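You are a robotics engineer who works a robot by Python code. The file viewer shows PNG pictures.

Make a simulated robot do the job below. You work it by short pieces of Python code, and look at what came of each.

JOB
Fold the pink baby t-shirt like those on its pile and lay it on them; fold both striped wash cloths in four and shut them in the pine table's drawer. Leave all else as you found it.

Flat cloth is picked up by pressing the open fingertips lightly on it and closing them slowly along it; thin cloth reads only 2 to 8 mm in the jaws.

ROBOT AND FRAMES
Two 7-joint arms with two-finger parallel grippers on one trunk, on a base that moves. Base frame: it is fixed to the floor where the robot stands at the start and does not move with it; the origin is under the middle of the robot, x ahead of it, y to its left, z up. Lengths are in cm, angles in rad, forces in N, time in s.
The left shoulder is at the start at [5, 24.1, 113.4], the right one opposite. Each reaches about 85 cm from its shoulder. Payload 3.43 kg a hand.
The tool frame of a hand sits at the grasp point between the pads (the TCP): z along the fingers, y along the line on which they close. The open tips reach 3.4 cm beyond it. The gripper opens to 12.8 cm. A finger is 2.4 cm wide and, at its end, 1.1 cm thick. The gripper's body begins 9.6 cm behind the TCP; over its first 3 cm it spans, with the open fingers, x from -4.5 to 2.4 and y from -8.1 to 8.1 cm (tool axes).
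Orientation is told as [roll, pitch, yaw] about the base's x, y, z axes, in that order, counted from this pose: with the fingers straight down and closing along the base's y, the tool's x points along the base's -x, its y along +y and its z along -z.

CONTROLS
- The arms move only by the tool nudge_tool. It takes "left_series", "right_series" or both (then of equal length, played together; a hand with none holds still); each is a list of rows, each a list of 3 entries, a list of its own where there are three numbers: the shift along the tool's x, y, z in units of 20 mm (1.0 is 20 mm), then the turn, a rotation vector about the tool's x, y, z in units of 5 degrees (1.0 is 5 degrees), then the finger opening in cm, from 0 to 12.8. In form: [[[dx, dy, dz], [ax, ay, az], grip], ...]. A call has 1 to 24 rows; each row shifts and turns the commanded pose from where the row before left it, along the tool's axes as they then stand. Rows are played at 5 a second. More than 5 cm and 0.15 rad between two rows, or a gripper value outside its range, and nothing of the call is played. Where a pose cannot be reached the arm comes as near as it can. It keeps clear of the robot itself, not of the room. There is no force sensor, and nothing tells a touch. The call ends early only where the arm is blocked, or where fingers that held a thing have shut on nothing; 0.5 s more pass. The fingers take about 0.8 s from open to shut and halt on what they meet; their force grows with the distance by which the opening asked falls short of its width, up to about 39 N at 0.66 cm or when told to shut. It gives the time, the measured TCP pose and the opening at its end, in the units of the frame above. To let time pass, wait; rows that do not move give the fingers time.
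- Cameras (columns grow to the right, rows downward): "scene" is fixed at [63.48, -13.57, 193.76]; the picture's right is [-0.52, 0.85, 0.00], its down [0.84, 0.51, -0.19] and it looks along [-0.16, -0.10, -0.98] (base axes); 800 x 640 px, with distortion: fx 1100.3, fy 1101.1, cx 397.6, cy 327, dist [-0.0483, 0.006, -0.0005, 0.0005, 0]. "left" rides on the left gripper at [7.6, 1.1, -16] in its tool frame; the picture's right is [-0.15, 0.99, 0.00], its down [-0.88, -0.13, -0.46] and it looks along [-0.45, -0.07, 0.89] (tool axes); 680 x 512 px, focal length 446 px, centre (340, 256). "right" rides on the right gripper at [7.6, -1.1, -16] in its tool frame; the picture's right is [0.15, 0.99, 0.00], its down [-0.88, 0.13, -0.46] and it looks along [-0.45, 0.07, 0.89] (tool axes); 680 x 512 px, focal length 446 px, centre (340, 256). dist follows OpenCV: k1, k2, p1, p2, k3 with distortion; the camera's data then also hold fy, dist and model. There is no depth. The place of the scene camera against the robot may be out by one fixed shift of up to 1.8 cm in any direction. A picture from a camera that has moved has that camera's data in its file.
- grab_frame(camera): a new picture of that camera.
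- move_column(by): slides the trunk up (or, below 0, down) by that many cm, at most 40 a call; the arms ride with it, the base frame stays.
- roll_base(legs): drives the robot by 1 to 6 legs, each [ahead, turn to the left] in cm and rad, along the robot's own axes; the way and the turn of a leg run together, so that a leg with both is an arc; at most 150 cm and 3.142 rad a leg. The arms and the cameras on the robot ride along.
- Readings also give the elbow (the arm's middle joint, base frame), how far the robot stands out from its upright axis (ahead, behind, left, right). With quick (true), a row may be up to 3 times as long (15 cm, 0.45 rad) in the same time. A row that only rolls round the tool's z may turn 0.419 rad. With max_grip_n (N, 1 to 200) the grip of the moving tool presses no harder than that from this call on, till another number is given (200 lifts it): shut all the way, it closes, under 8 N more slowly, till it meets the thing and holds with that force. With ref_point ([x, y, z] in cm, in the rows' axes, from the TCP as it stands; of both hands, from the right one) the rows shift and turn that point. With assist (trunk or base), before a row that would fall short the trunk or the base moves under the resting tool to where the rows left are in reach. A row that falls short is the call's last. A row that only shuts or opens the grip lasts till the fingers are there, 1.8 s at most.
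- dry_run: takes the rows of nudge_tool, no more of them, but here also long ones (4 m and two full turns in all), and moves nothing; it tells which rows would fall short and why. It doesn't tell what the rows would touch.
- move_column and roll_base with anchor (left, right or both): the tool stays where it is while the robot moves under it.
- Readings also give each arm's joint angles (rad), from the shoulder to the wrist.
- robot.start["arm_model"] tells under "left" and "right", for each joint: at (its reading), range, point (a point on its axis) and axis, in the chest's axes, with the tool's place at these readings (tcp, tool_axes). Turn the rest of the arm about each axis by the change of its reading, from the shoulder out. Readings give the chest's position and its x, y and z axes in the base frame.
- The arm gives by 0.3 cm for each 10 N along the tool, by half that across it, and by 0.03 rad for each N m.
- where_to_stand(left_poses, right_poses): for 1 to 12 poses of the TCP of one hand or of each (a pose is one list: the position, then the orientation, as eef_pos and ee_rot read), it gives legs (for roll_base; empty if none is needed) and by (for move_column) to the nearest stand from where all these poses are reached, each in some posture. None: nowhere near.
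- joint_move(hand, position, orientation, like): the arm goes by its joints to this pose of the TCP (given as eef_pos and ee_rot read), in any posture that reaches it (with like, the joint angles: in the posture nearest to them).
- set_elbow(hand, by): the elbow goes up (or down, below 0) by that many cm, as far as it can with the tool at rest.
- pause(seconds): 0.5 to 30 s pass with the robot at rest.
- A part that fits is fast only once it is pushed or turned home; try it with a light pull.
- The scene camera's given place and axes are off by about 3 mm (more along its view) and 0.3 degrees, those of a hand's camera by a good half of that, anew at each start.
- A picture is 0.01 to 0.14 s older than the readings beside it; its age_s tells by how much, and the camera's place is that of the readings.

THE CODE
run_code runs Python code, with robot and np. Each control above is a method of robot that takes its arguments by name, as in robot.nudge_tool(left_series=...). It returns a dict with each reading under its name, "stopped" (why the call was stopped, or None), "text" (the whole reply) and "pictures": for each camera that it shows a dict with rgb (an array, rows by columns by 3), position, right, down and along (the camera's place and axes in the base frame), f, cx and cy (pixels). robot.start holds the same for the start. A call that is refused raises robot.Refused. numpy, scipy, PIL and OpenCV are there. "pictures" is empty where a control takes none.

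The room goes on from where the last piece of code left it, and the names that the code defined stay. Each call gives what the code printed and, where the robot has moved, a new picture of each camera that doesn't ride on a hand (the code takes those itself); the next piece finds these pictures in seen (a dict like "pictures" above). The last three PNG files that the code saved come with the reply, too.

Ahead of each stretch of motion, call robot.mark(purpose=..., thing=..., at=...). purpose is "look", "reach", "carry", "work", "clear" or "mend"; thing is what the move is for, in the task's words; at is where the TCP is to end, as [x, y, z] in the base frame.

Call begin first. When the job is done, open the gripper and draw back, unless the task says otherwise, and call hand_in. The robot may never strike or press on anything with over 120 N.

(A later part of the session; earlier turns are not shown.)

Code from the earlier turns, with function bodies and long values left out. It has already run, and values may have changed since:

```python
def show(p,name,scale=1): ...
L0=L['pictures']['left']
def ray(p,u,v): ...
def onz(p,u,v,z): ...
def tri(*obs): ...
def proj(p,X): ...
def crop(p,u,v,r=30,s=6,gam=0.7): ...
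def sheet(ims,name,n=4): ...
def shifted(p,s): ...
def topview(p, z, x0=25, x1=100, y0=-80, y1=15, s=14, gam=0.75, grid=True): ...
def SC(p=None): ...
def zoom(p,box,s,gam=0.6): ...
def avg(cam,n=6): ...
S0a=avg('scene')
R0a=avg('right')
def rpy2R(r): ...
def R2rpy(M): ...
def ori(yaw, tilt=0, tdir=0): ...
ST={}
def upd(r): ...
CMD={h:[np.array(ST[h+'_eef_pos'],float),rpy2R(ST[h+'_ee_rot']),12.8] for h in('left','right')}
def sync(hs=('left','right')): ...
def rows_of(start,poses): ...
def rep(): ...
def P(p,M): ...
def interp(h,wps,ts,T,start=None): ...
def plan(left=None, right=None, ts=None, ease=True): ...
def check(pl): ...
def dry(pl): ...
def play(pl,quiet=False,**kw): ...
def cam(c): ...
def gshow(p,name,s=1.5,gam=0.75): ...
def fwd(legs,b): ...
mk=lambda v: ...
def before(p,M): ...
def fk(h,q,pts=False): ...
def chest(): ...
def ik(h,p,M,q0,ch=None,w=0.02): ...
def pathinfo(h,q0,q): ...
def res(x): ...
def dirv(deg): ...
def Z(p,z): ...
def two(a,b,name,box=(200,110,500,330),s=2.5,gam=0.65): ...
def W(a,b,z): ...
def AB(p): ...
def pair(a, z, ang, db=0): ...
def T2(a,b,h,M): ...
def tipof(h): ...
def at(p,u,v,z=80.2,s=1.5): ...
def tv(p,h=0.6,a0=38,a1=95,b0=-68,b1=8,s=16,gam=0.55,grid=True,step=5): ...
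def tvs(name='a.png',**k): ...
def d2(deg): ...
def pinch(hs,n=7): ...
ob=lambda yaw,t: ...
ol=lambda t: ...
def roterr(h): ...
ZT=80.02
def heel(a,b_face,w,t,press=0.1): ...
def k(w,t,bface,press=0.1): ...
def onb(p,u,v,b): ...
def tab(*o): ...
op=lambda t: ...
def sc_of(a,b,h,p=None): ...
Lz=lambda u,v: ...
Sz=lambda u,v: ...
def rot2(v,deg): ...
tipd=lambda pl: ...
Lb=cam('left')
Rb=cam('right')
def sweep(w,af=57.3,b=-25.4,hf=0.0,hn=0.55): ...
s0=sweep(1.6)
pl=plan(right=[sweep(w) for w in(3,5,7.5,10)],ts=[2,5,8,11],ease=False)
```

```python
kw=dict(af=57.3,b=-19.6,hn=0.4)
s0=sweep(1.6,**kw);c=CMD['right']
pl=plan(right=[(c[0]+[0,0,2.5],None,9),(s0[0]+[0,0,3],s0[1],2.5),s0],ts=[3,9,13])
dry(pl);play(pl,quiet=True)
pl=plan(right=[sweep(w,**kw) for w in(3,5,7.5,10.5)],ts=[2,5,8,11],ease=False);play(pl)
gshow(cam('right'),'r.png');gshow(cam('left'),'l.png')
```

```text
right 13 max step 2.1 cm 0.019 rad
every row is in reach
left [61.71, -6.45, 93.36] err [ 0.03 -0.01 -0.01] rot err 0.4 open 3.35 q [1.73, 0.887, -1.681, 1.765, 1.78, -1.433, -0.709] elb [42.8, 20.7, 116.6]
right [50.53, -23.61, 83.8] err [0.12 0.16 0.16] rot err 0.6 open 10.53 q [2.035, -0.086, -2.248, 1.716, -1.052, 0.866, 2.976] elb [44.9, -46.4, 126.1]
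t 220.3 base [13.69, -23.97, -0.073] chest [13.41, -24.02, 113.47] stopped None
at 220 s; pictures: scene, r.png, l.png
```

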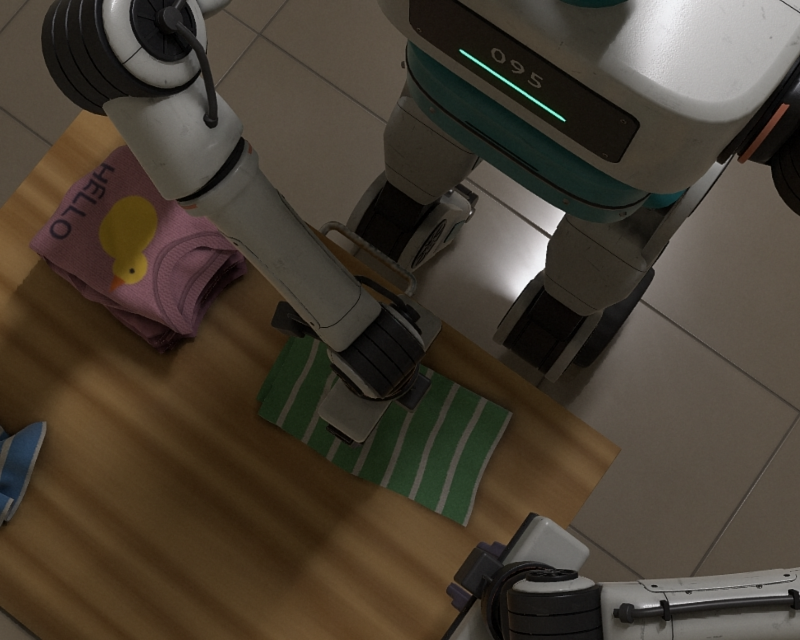

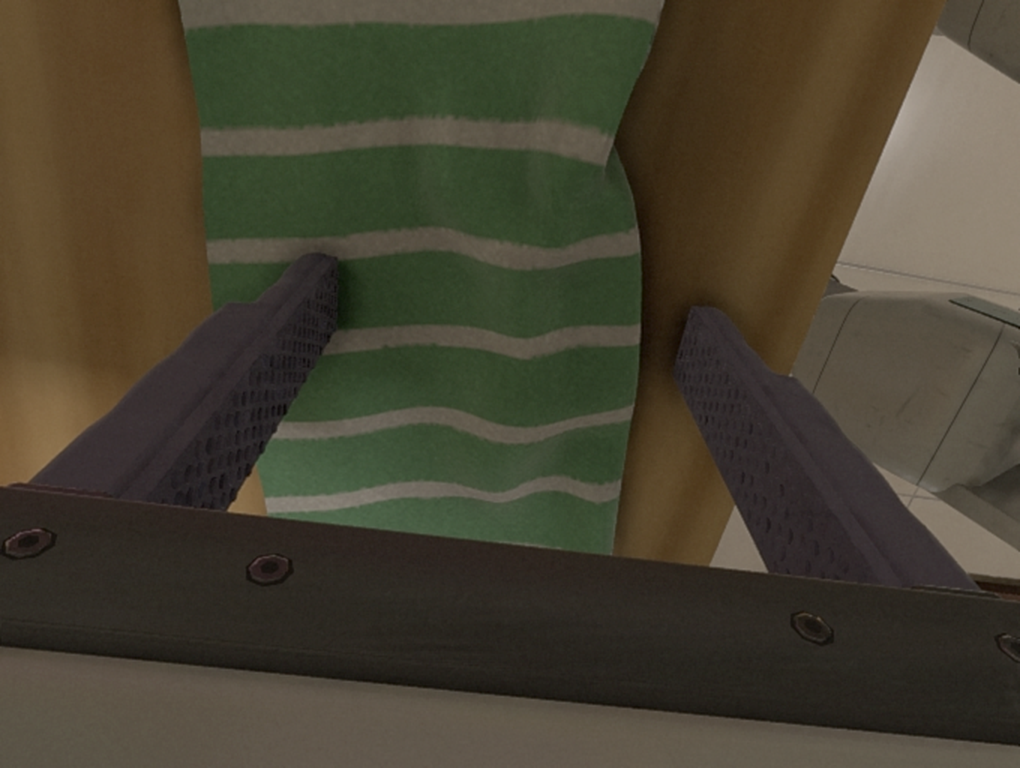

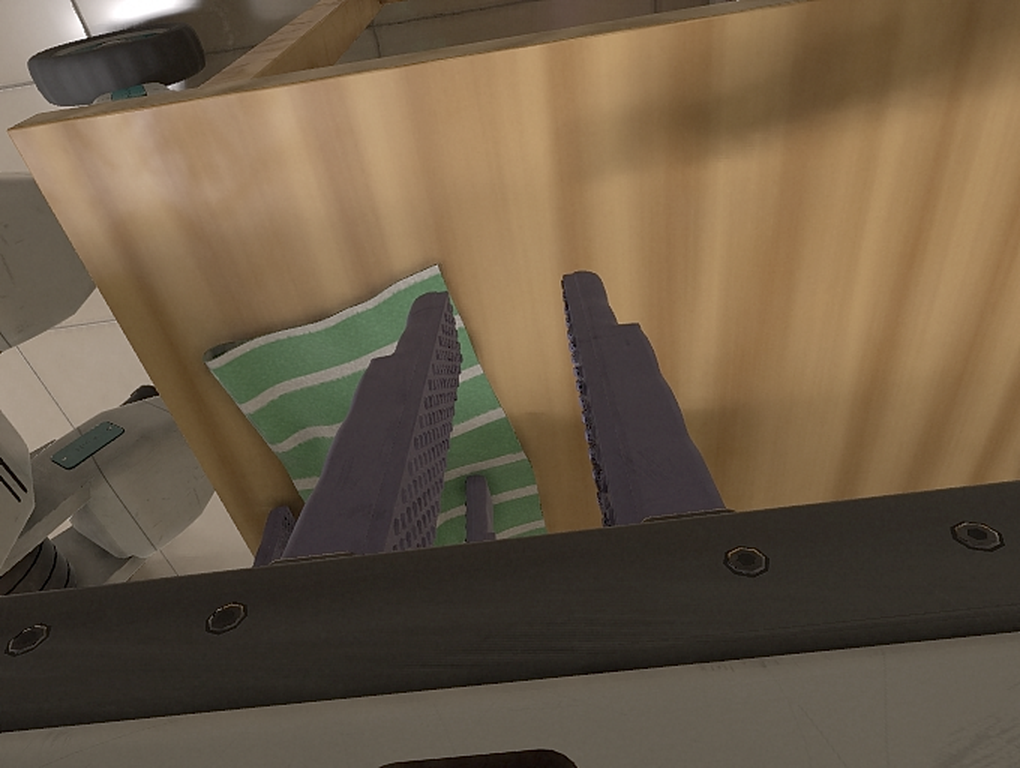

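```python
sheet([crop(S0a,331,226,20,9),crop(S0a,412,284,20,9),crop(R0a,312,160,40,4).resize((360,360)),crop(R0a,440,190,40,4).resize((360,360))],'c.png')
S_=SC(S0a)
# bar: centre line points
for uvS,uvR in [((337,226),(319,153)),((408,277),(434,177))]:
    print('bar',tab((S_,*uvS),(R0a,*uvR)))
print('post R foot',AB(onz(R0a,303,186,72.2)),'post L foot',AB(onz(R0a,437,214,72.2)),AB(onz(L0,30,133,72.2)))
def dry_pose(h,p,M,via=None):
    ps=([[via,CMD[h][1],2]] if via is not None else [])+[[p,M,2]]
    out=[];st=CMD[h]
    seq=interp(h,[(q,N,g) for q,N,g in ps],list(np.arange(1,len(ps)+1)*10),np.arange(1,len(ps)*10+1))
    return robot.dry_run(**{h+'_series':rows_of(CMD[h],seq)})['text']
for a in (48,44,40,36):
    print(a,dry_pose('right',W(a,-32,73),ori(-270,12,0),via=W(55,-32,90))[:260])
```

```text
bar ([39.7, -35.3, -7.0], [0.09, 0.09])
bar ([39.6, -25.3, -7.3], [0.03, 0.03])
post R foot [ 43.12 -36.15  72.2 ] post L foot [ 42.95 -23.78  72.2 ] [ 42.95 -24.94  72.2 ]
48 every row is in reach
44 every row is in reach
40 every row is in reach
36 right hand would fall short: row 17 (row 17: joint 6, 7 at its end (1 is at the shoulder); short by 2.3 cm and 0.017 rad; no clear posture reaches the last pose from here; it does with the base -10.0 cm ahead and 0.0 to the left; it does with the tool turned b
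at 220 s; pictures: scene, c.png
```

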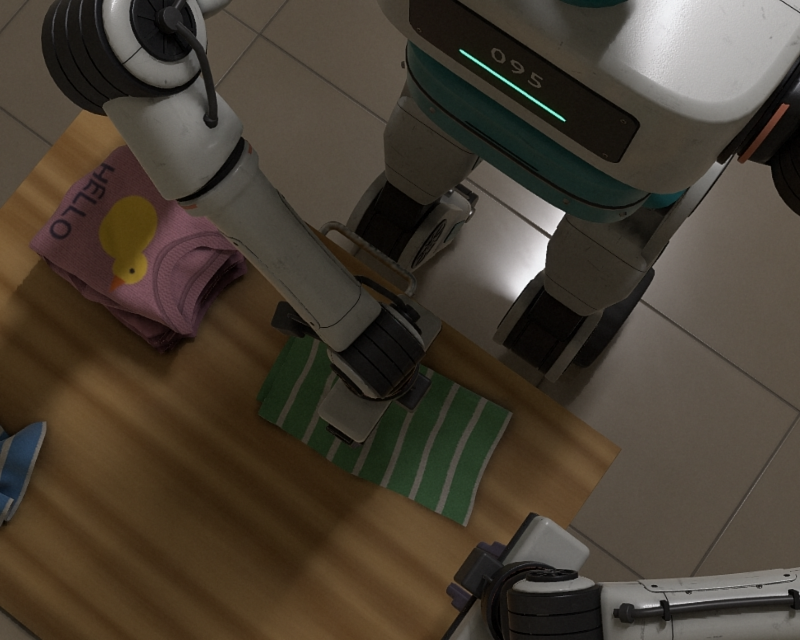

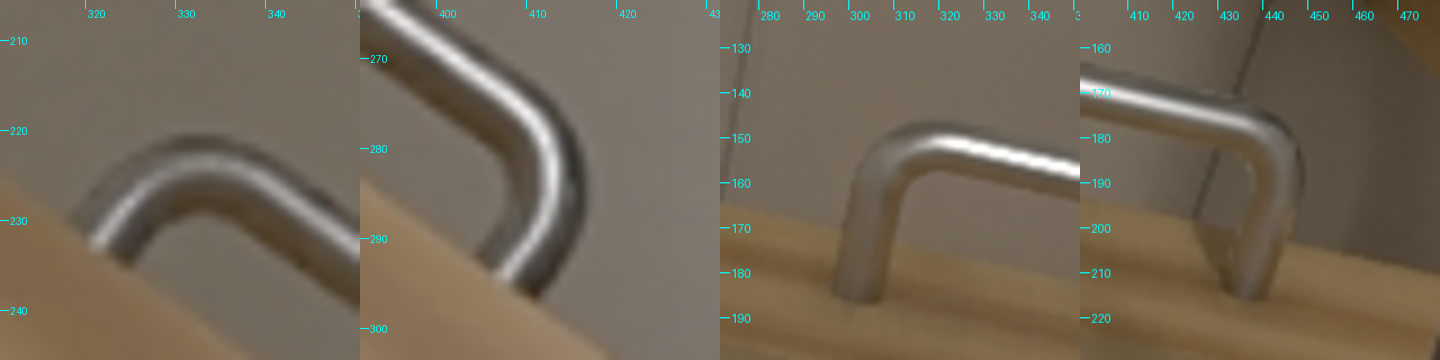

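```python
c=CMD['right'];Mb=ori(-180,10,0)
pl=plan(right=[(*T2(53,-20,5,ori(-262,3,180)),10),(*T2(67,-32,11,ori(-220,6,0)),5),(*T2(77.5,-44,8,Mb),3.8)],ts=[4,13,20])
robot.mark(purpose='reach',thing='blue striped wash cloth',at=list(map(float,T2(78.5,-44,0,Mb)[0])))
dry(pl);play(pl)
Rb=avg('right',3);gshow(Rb,'r.png');tv(Rb,h=0.3,a0=68,a1=95,b0=-64,b1=-34,s=32,gam=.7,step=2).save('b.png');S1=tvs(h=0.5,a0=40,a1=92,b0=-50,b1=4,s=20)
```

```text
right 20 max step 3.1 cm 0.112 rad
every row is in reach
left [61.72, -6.45, 93.35] err [ 0.04 -0.01 -0.02] rot err 0.4 open 3.35 q [1.73, 0.887, -1.681, 1.765, 1.78, -1.433, -0.709] elb [42.8, 20.8, 116.6]
right [73.2, -49.92, 91.39] err [0.12 0.18 0.02] rot err 0.4 open 3.94 q [1.869, 0.473, -2.084, 1.201, -1.281, 1.192, 0.646] elb [42.9, -63.1, 120.9]
t 224.9 base [13.69, -23.97, -0.073] chest [13.42, -24.01, 113.47] stopped None
at 225 s; pictures: scene, r.png, b.png, a.png
```

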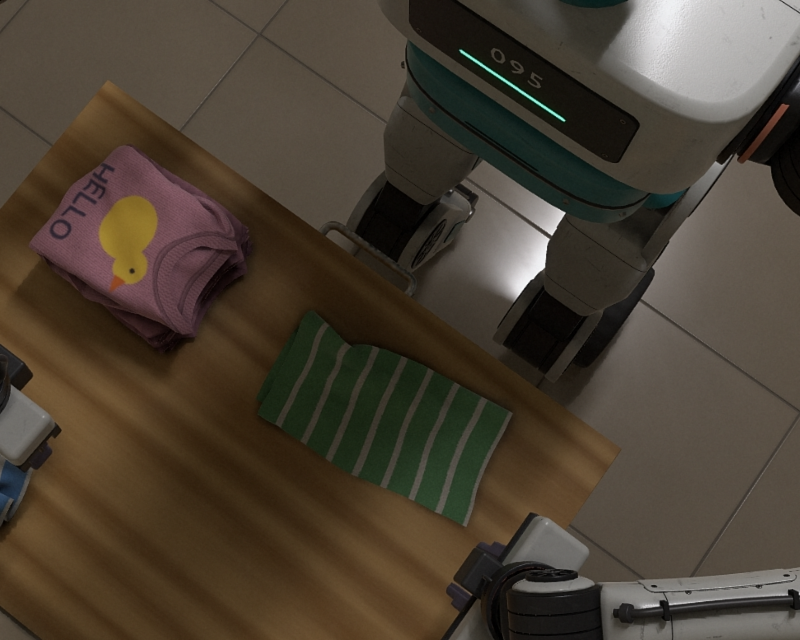

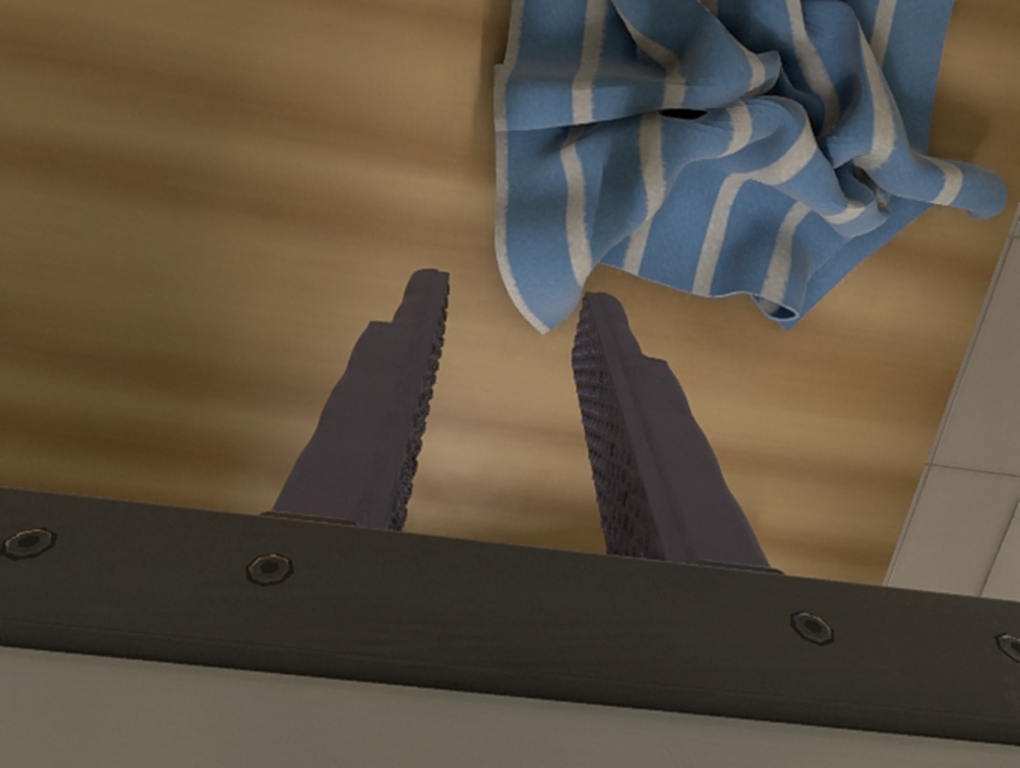

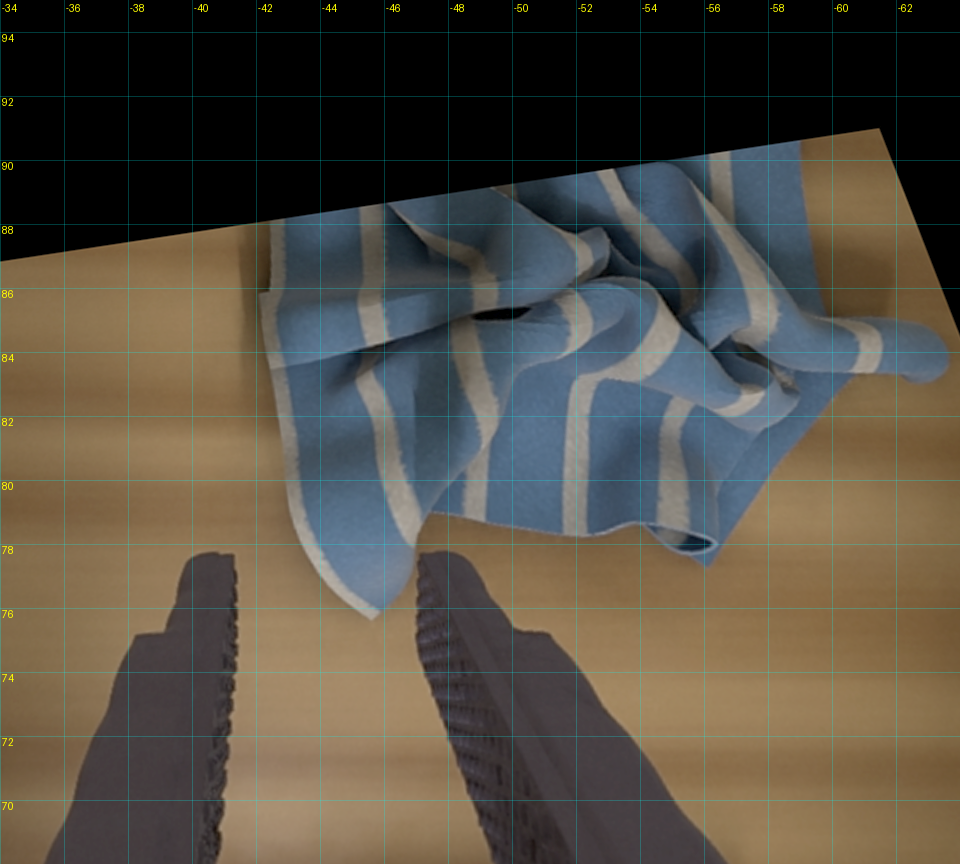

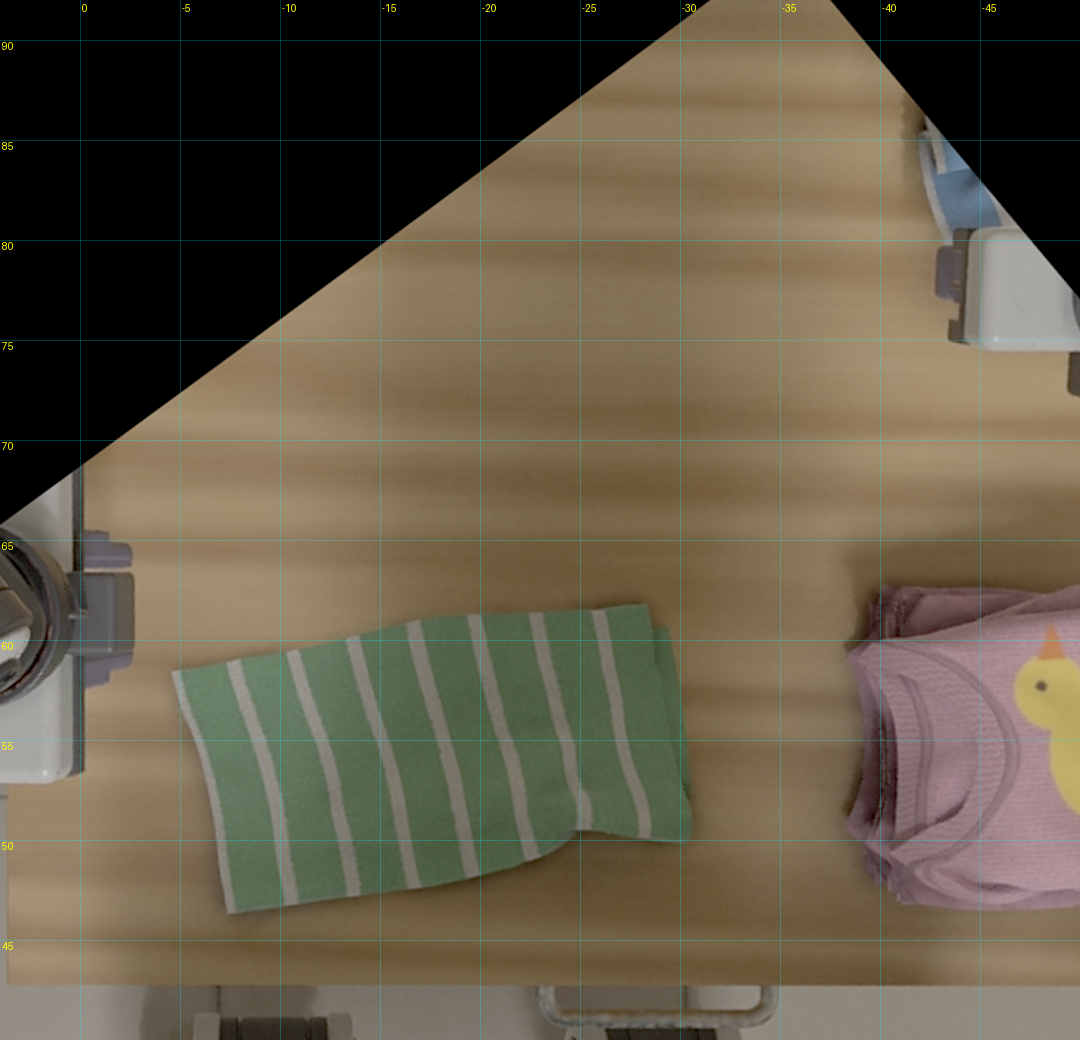

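```python
g=np.array([75.7,-45.6]);OW=3.2;cg=g+d2(14)*(0.9+OW/2)+d2(104)*0.0;Mg=ori(-252,0)
pl=plan(right=[(*T2(*cg,4,ori(-240,1,0)),OW),(*T2(*cg,1.4,Mg),OW),(*T2(*cg,-0.15,Mg),OW)],ts=[9,12,15])
dry(pl);play(pl);print(tipof('right'))
a=cam('right');gshow(a,'r.png')
```

```text
right 15 max step 1.0 cm 0.141 rad
every row is in reach
left [61.68, -6.44, 93.41] err [-0.    0.    0.04] rot err 0.4 open 3.35 q [1.731, 0.887, -1.681, 1.765, 1.78, -1.433, -0.709] elb [42.8, 20.7, 116.6]
right [74.31, -51.0, 83.58] err [0.1  0.19 0.31] rot err 0.5 open 3.16 q [1.672, 0.288, -2.166, 0.773, -1.079, 1.253, 1.641] elb [46.1, -58.0, 115.4]
t 228.2 base [13.69, -23.97, -0.073] chest [13.37, -24.0, 113.45] stopped None
[ 78.23 -44.78   0.16]
at 228 s; pictures: scene, r.png
```

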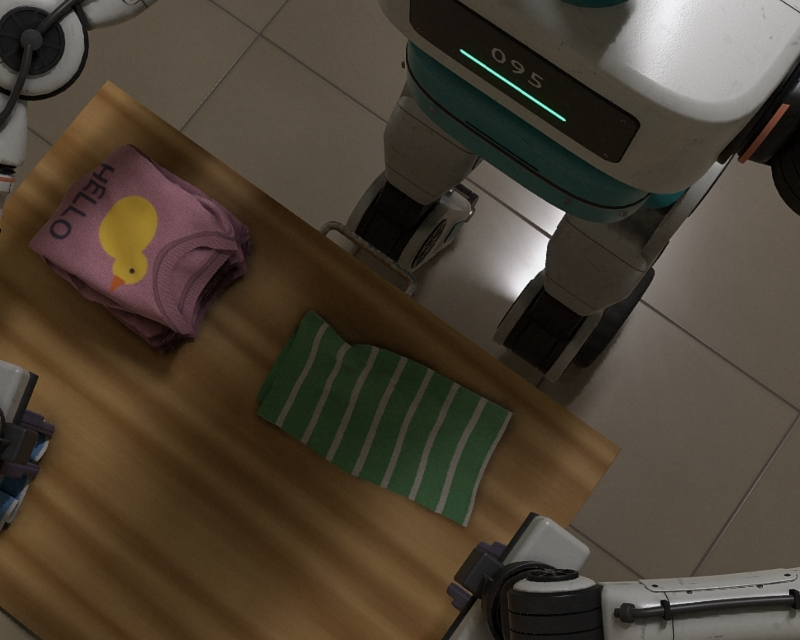

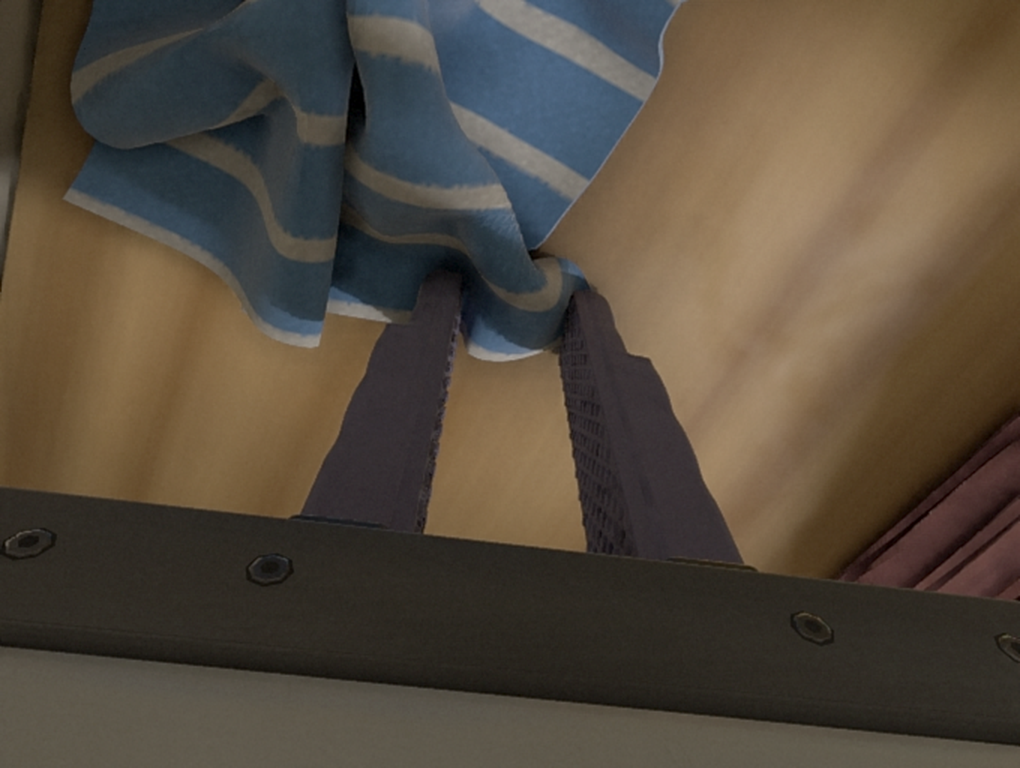

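```python
pinch(['right'],5);print(ST['right_opening']);a=cam('right');gshow(a,'r.png')
if ST['right_opening']>0.05:
    Ma=ori(-45,56,-45)
    pl=plan(right=[(*T2(77,-43.5,11,ori(-222,10,0)),0),(*T2(74.5,-40,25,ori(-165,18,0)),0),(*T2(71.5,-34,35,ori(-115,20,5)),0),(*T2(70,-30,36,ori(-80,18,10)),0)],
            left=[(*T2(61,-4,13,ori(-80,22,-80)),4.2),(*T2(60,-8,17,ori(-66,36,-66)),4.2),(*T2(59,-12,19,ori(-54,48,-54)),4.2),(*T2(59,-15,19.5,Ma),4.2)],ts=[6,13,19,24],ease=False)
    robot.mark(purpose='carry',thing='blue striped wash cloth',at=list(map(float,pl['right'][-1][0])))
    dry(pl)
```

```text
0.78
left 24 max step 0.8 cm 0.049 rad
right 24 max step 2.4 cm 0.145 rad
every row is in reach
at 236 s; pictures: scene, r.png
```

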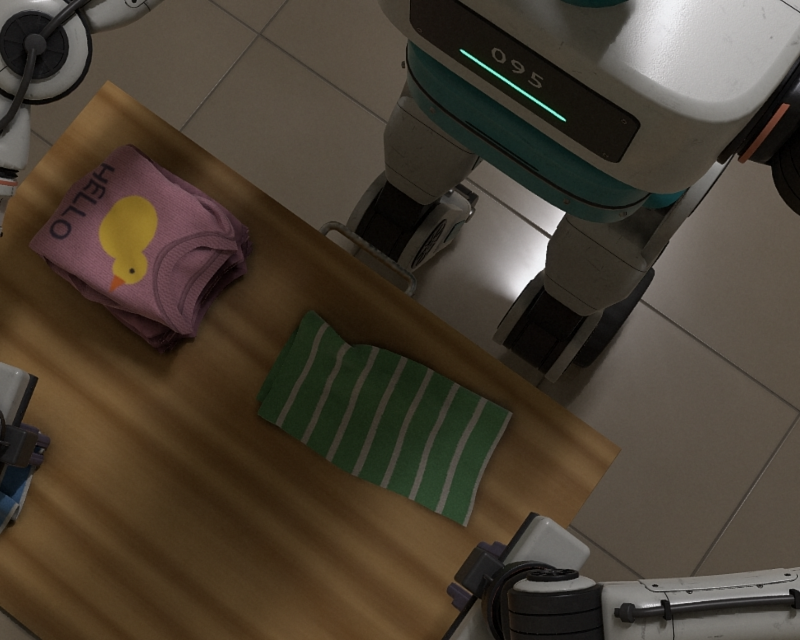

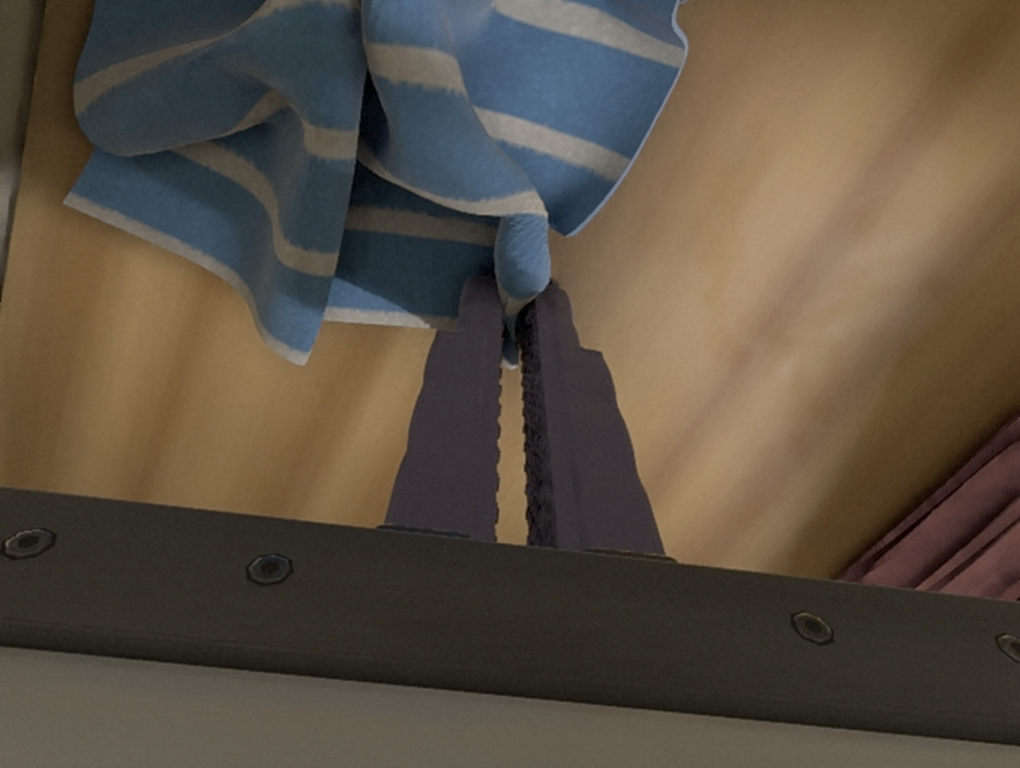

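```python
play(pl);robot.pause(seconds=1.0)
Rb=cam('right');Lb=cam('left');S1=SC();gshow(Lb,'l.png');gshow(Rb,'r.png');zoom(S1,(40,320,340,600),4,0.5).save('a.png')
```

```text
left [55.8, -17.66, 101.46] err [ 0.04 -0.06  0.04] rot err 0.1 open 4.06 q [1.618, 1.182, -1.562, 2.501, 0.991, -0.789, 0.792] elb [36.0, 26.4, 114.01]
right [66.23, -35.64, 119.37] err [-0.06  0.05  0.12] rot err 0.5 open 0.23 q [2.267, 0.295, -1.73, 1.218, -1.18, 1.611, -0.824] elb [39.3, -57.4, 132.5]
t 240.9 base [13.69, -23.97, -0.073] chest [13.42, -24.04, 113.37] stopped None
at 242 s; pictures: scene, l.png, r.png, a.png
```

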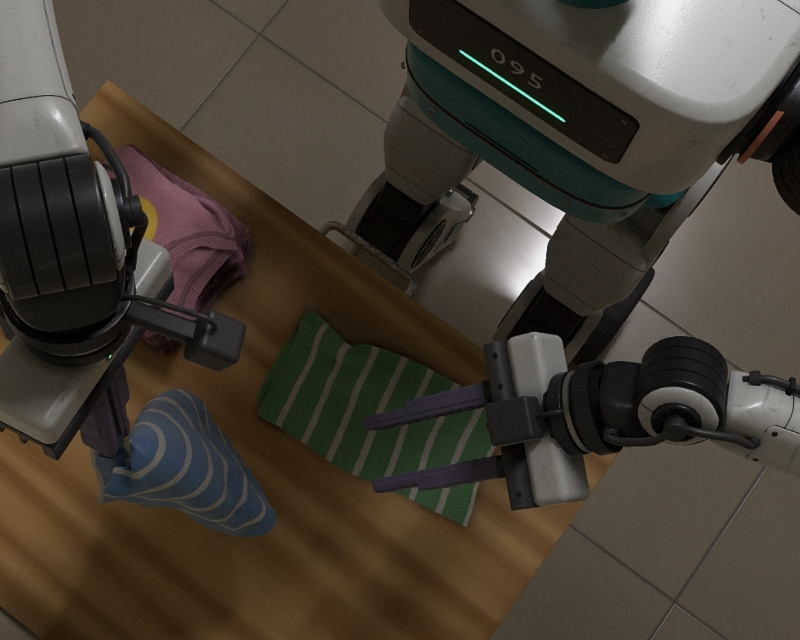

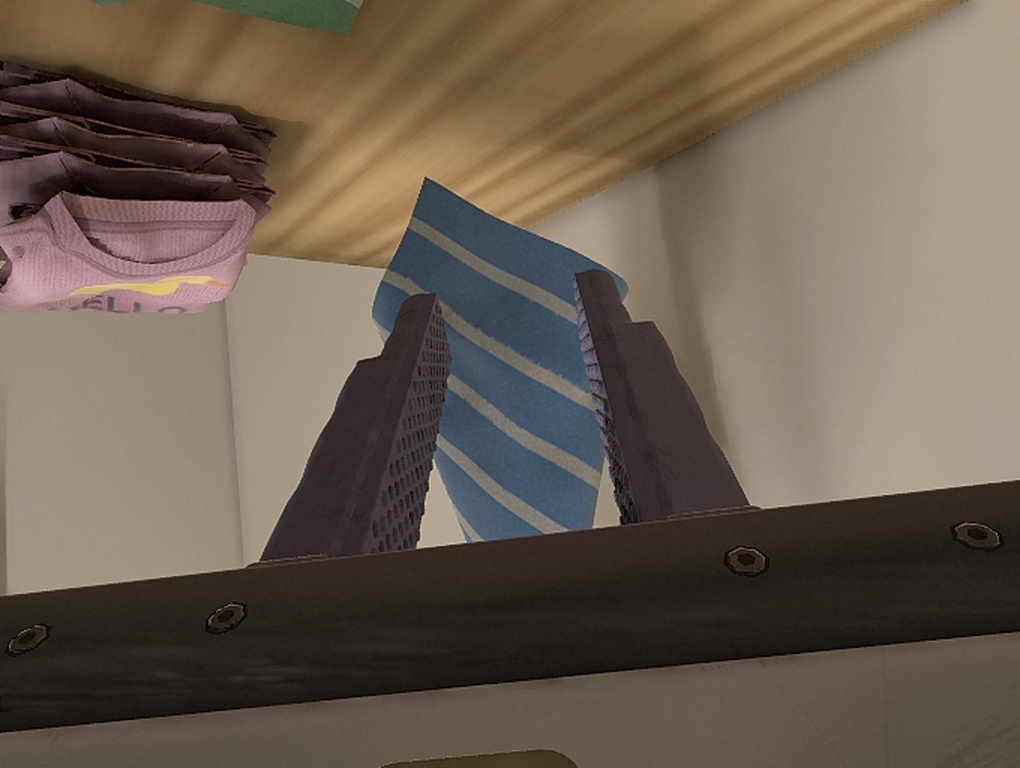

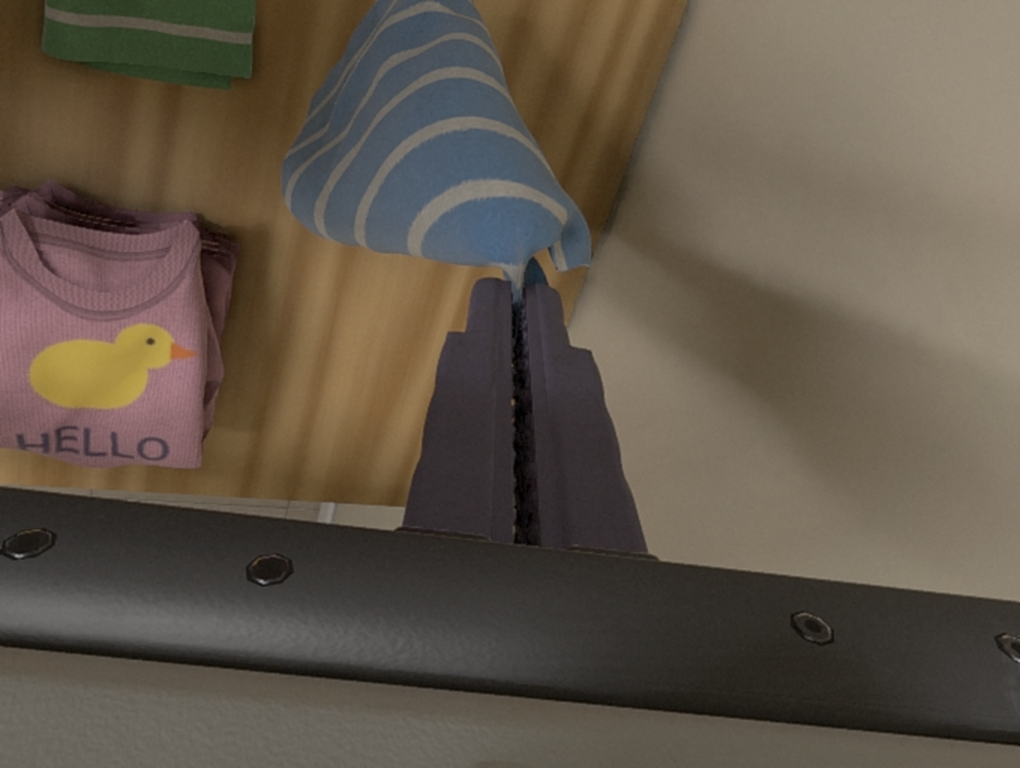

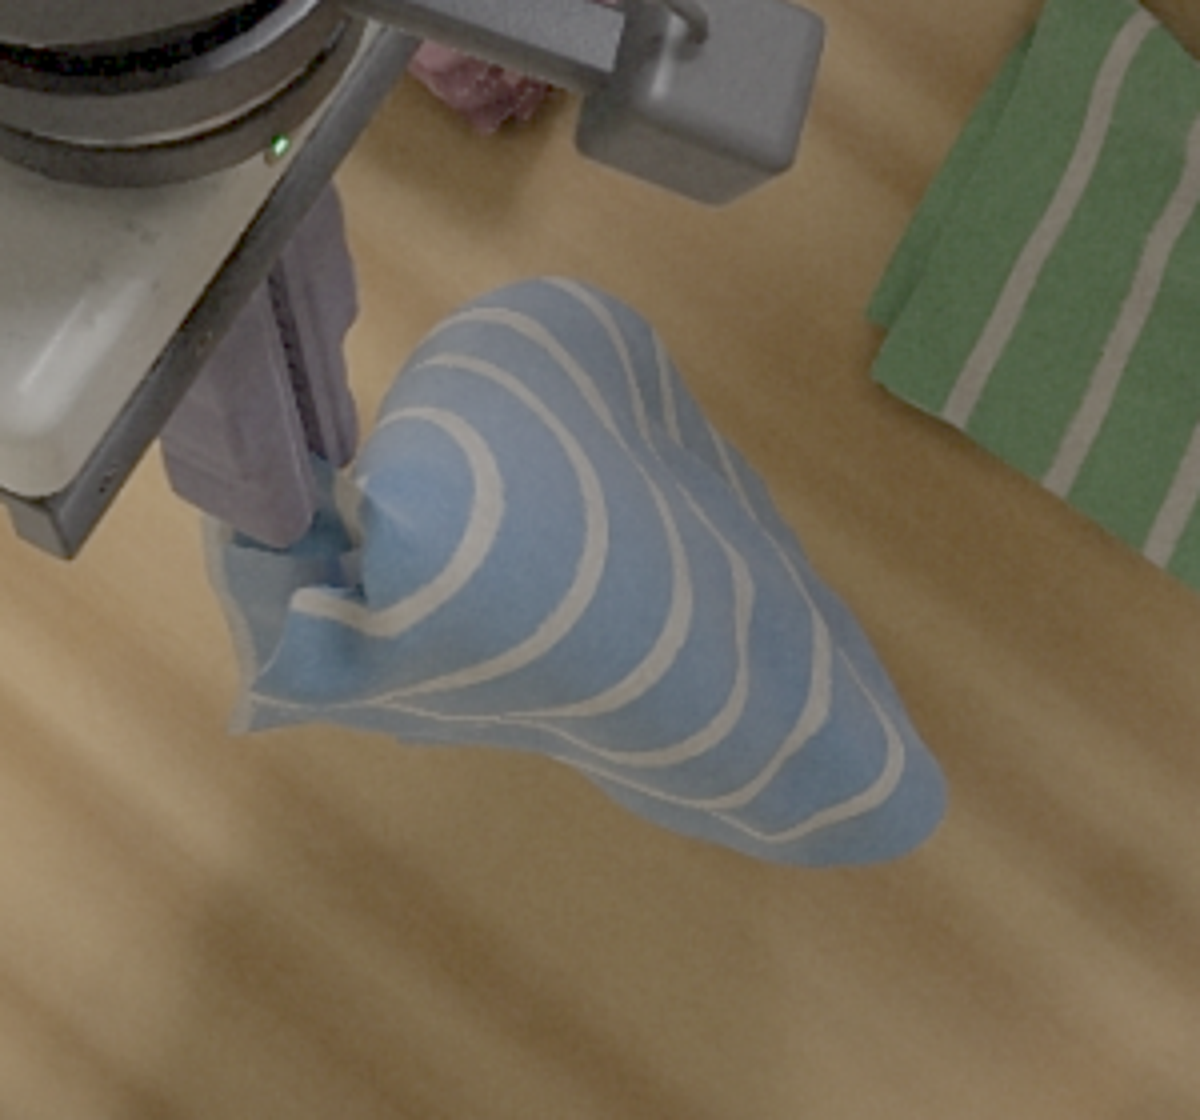

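```python
import time, inspect
S=SC(avg('scene',3)); L=avg('left',3); R=avg('right',3)
gshow(S,'s.png'); gshow(L,'l.png'); gshow(R,'r.png')
```

```text
at 244 s; pictures: s.png, l.png, r.png
```

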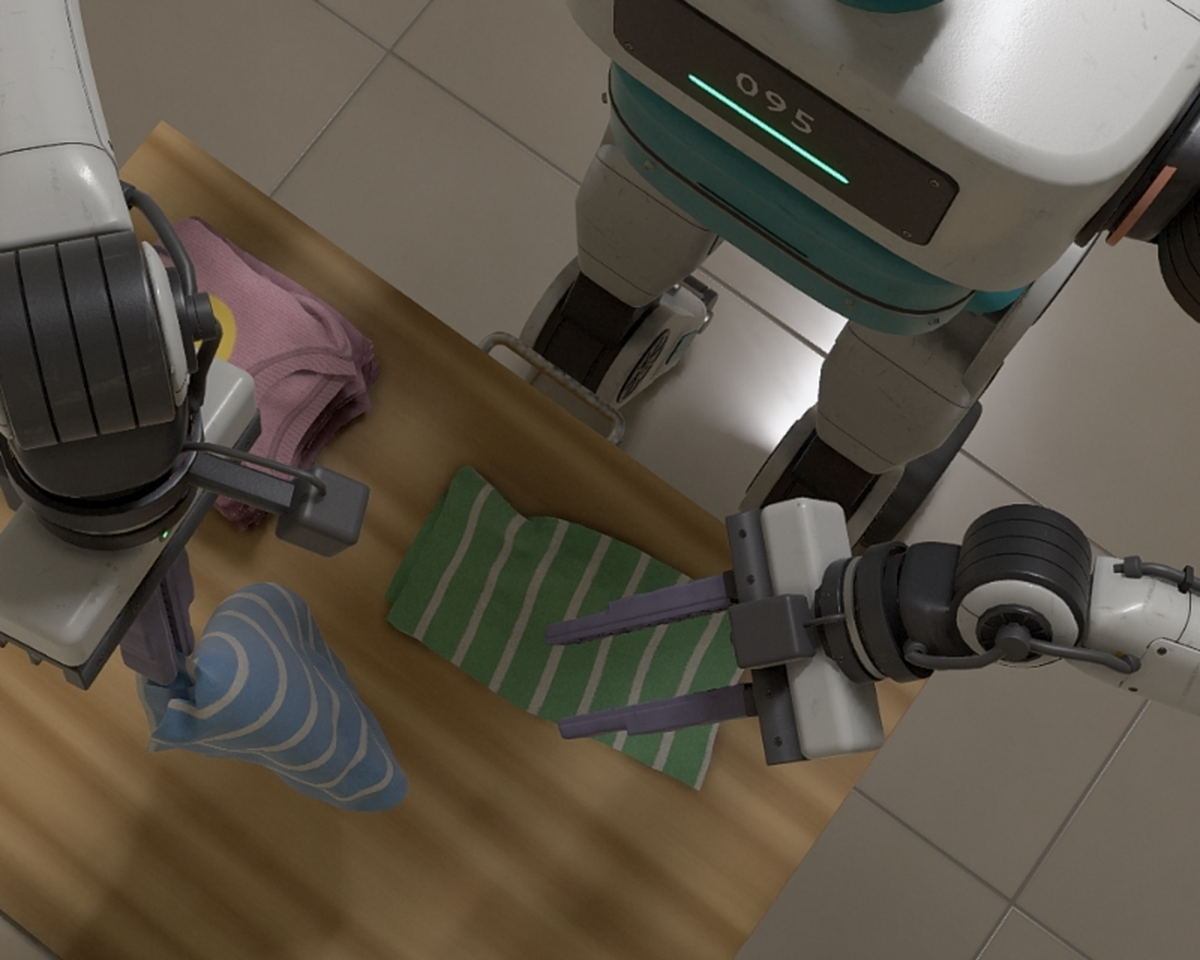

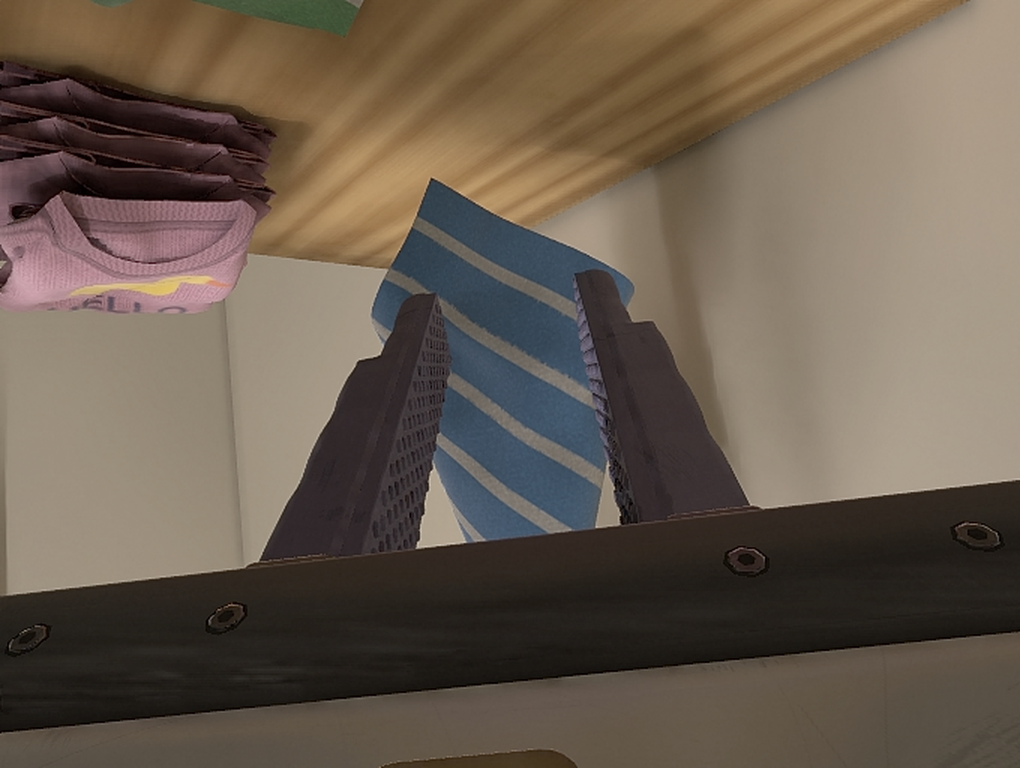

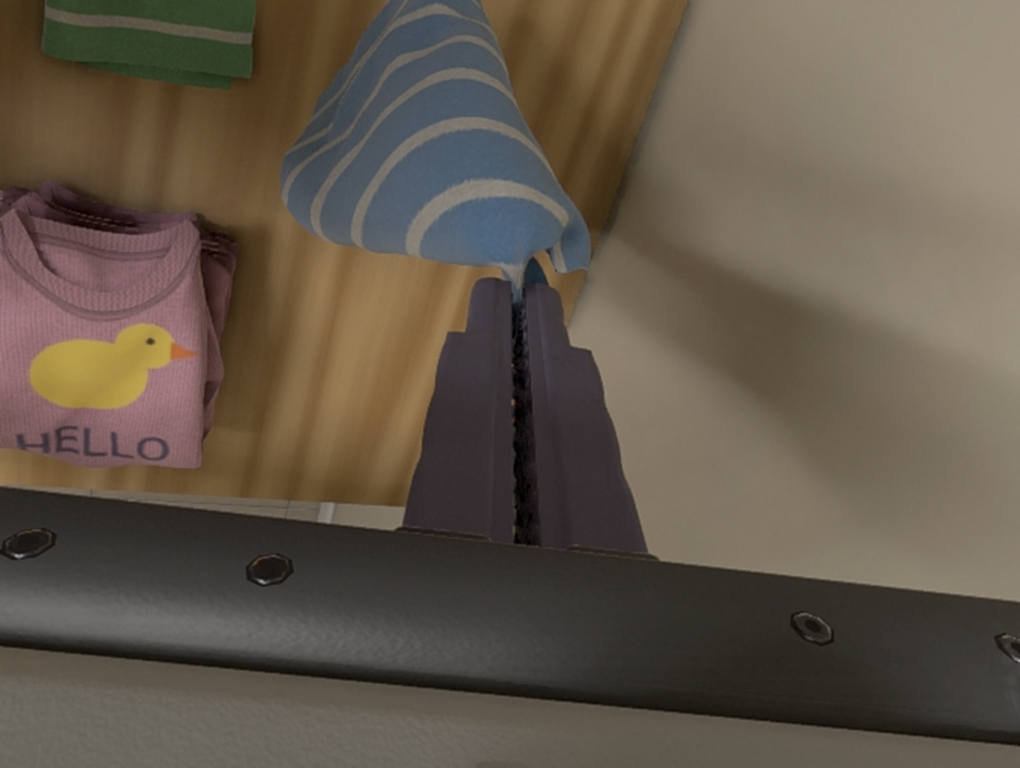

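```python
zoom(S,(60,360,300,560),4,0.6).save('a.png'); zoom(R,(170,0,420,220),4,0.6).save('b.png')
print(tipof('right'),tipof('left'))
print(np.round(ST['right_eef_pos'],1), ST.get('right_joints'), [k for k in ST.keys()])
```

```text
[ 69.96 -29.94  36.12] [ 59.05 -15.06  19.54]
[ 66.2 -35.6 119.4] None ['stopped', 'text', 'time_s', 'left_eef_pos', 'left_ee_rot', 'left_opening', 'left_joint angles', 'left_elbow', 'right_eef_pos', 'right_ee_rot', 'right_opening', 'right_joint angles', 'right_elbow', 'trunk travel left (down, up)', 'robot x, y, heading', 'stands out', 'chest position', 'chest axes', 'arm_model', "left joints allow a turn about the tool's z of", "right joints allow a turn about the tool's z of"]
at 244 s; pictures: a.png, b.png
```

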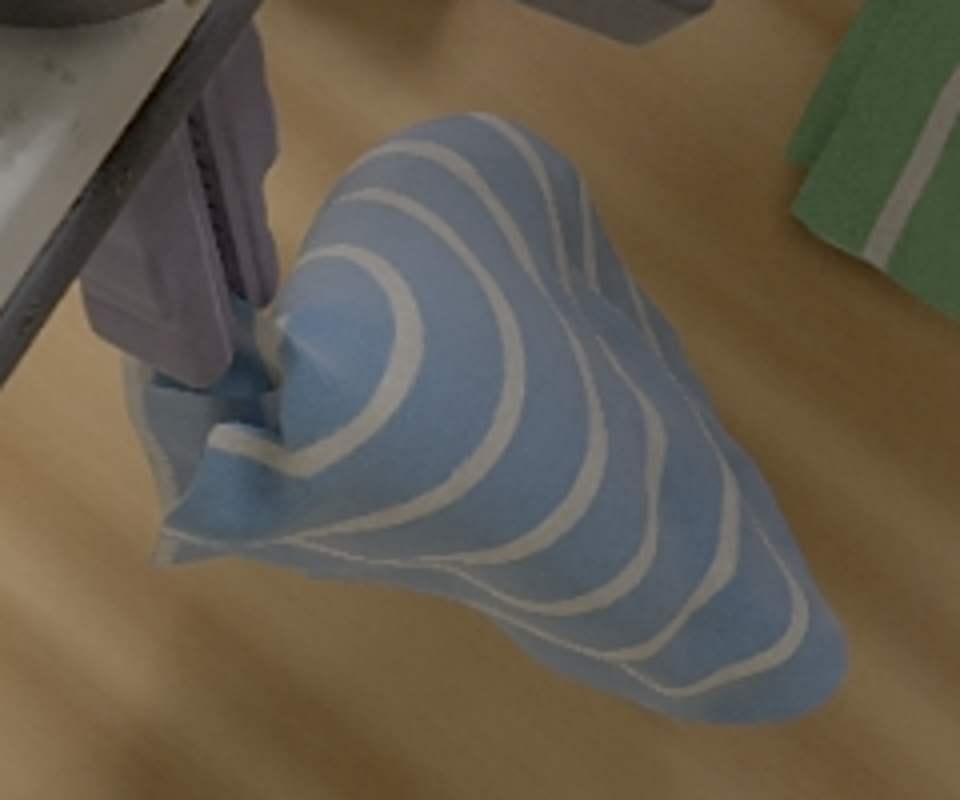

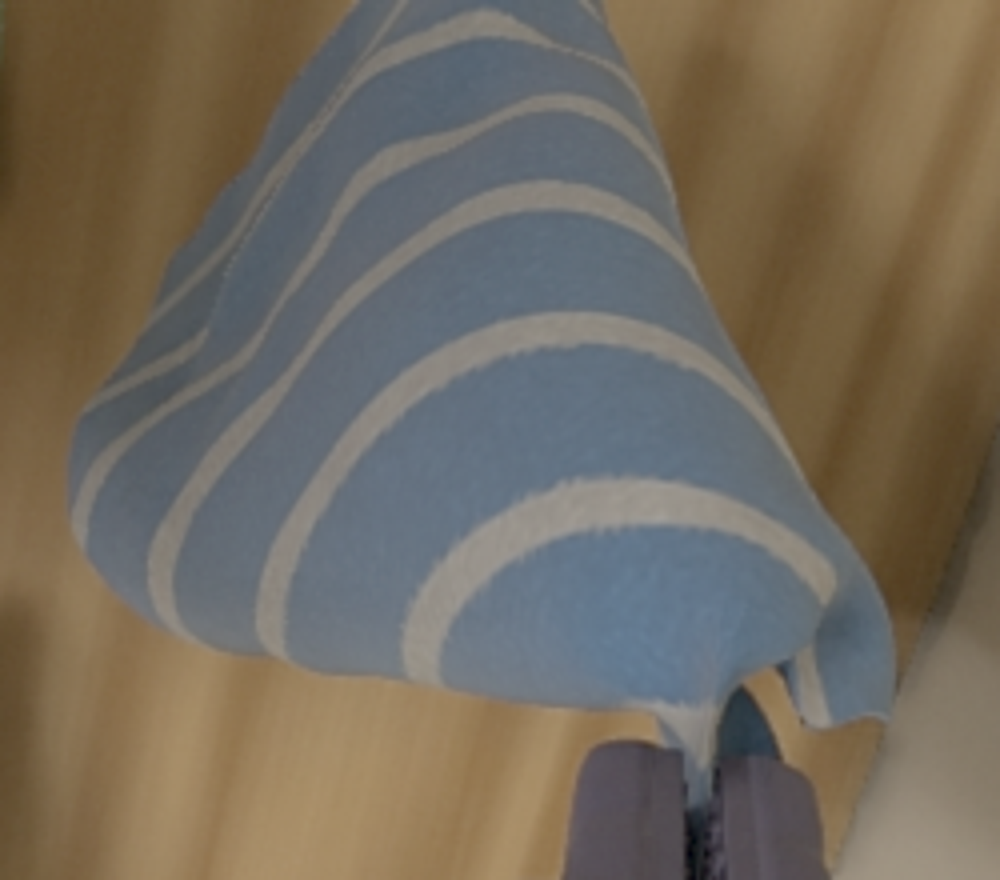

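```python
for h in (12,15,18):
    print(h, AB(onz(S,100,501,ZT+h)).round(1), AB(onz(S,102,492,ZT+h)).round(1))
pl=plan(right=[(*T2(70,-30,36,ori(-140,18,10)),0),(*T2(70,-30,36,ori(-200,18,10)),0),(*T2(70,-30,36,ori(-255,18,10)),0)],ts=[8,16,24])
dry(pl)
```

```text
12 [ 76.7 -33.   92. ] [ 76.  -33.3  92. ]
15 [ 76.3 -32.2  95. ] [ 75.6 -32.6  95. ]
18 [ 75.9 -31.5  98. ] [ 75.2 -31.9  98. ]
right 24 max step 0.0 cm 0.157 rad
every row is in reach
at 244 s; pictures: scene
```

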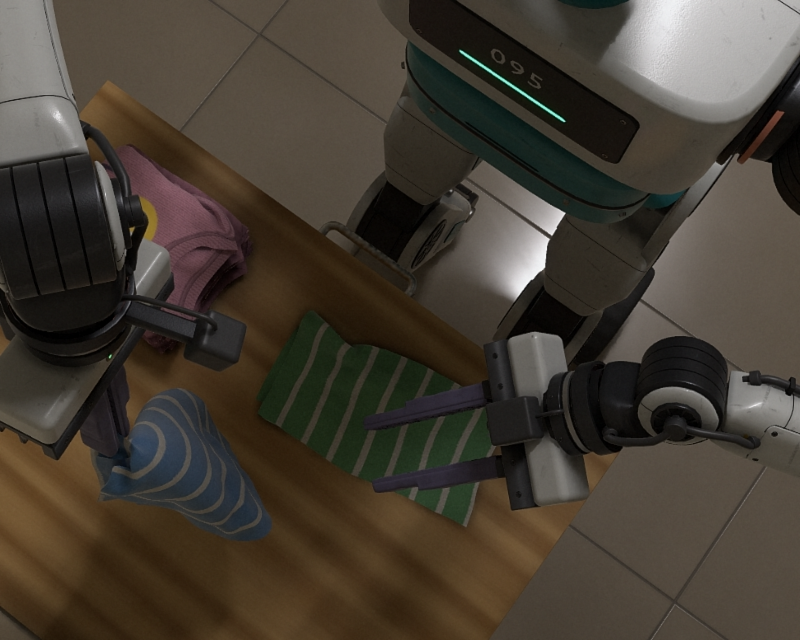

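```python
robot.mark(purpose='work',thing='blue striped wash cloth',at=T2(70,-30,36,ori(-265,18,10))[0].round(1).tolist())
pl=plan(right=[(*T2(70,-30,36,ori(-142,18,10)),0),(*T2(70,-30,36,ori(-204,18,10)),0),(*T2(70,-30,36,ori(-265,18,10)),0)],ts=[8,16,24])
dry(pl)
r=play(pl)
time.sleep(2.0)
S=SC(avg('scene',3)); L=avg('left',3); R=avg('right',3)
gshow(S,'s.png'); gshow(L,'l.png'); gshow(R,'r.png')
```

```text
right 24 max step 0.0 cm 0.162 rad
every row is in reach
left [55.83, -17.61, 101.44] err [ 0.07 -0.01  0.02] rot err 0.2 open 4.06 q [1.616, 1.183, -1.564, 2.501, 0.99, -0.785, 0.791] elb [35.9, 26.5, 114.1]
right [66.23, -35.59, 119.34] err [-0.06  0.1   0.09] rot err 0.4 open 0.23 q [2.492, 0.211, -2.135, 1.22, -0.831, 1.405, 2.283] elb [35.5, -54.8, 137.2]
t 249.6 base [13.69, -23.97, -0.073] chest [13.42, -24.03, 113.43] stopped None
at 251 s; pictures: scene, s.png, l.png, r.png
```

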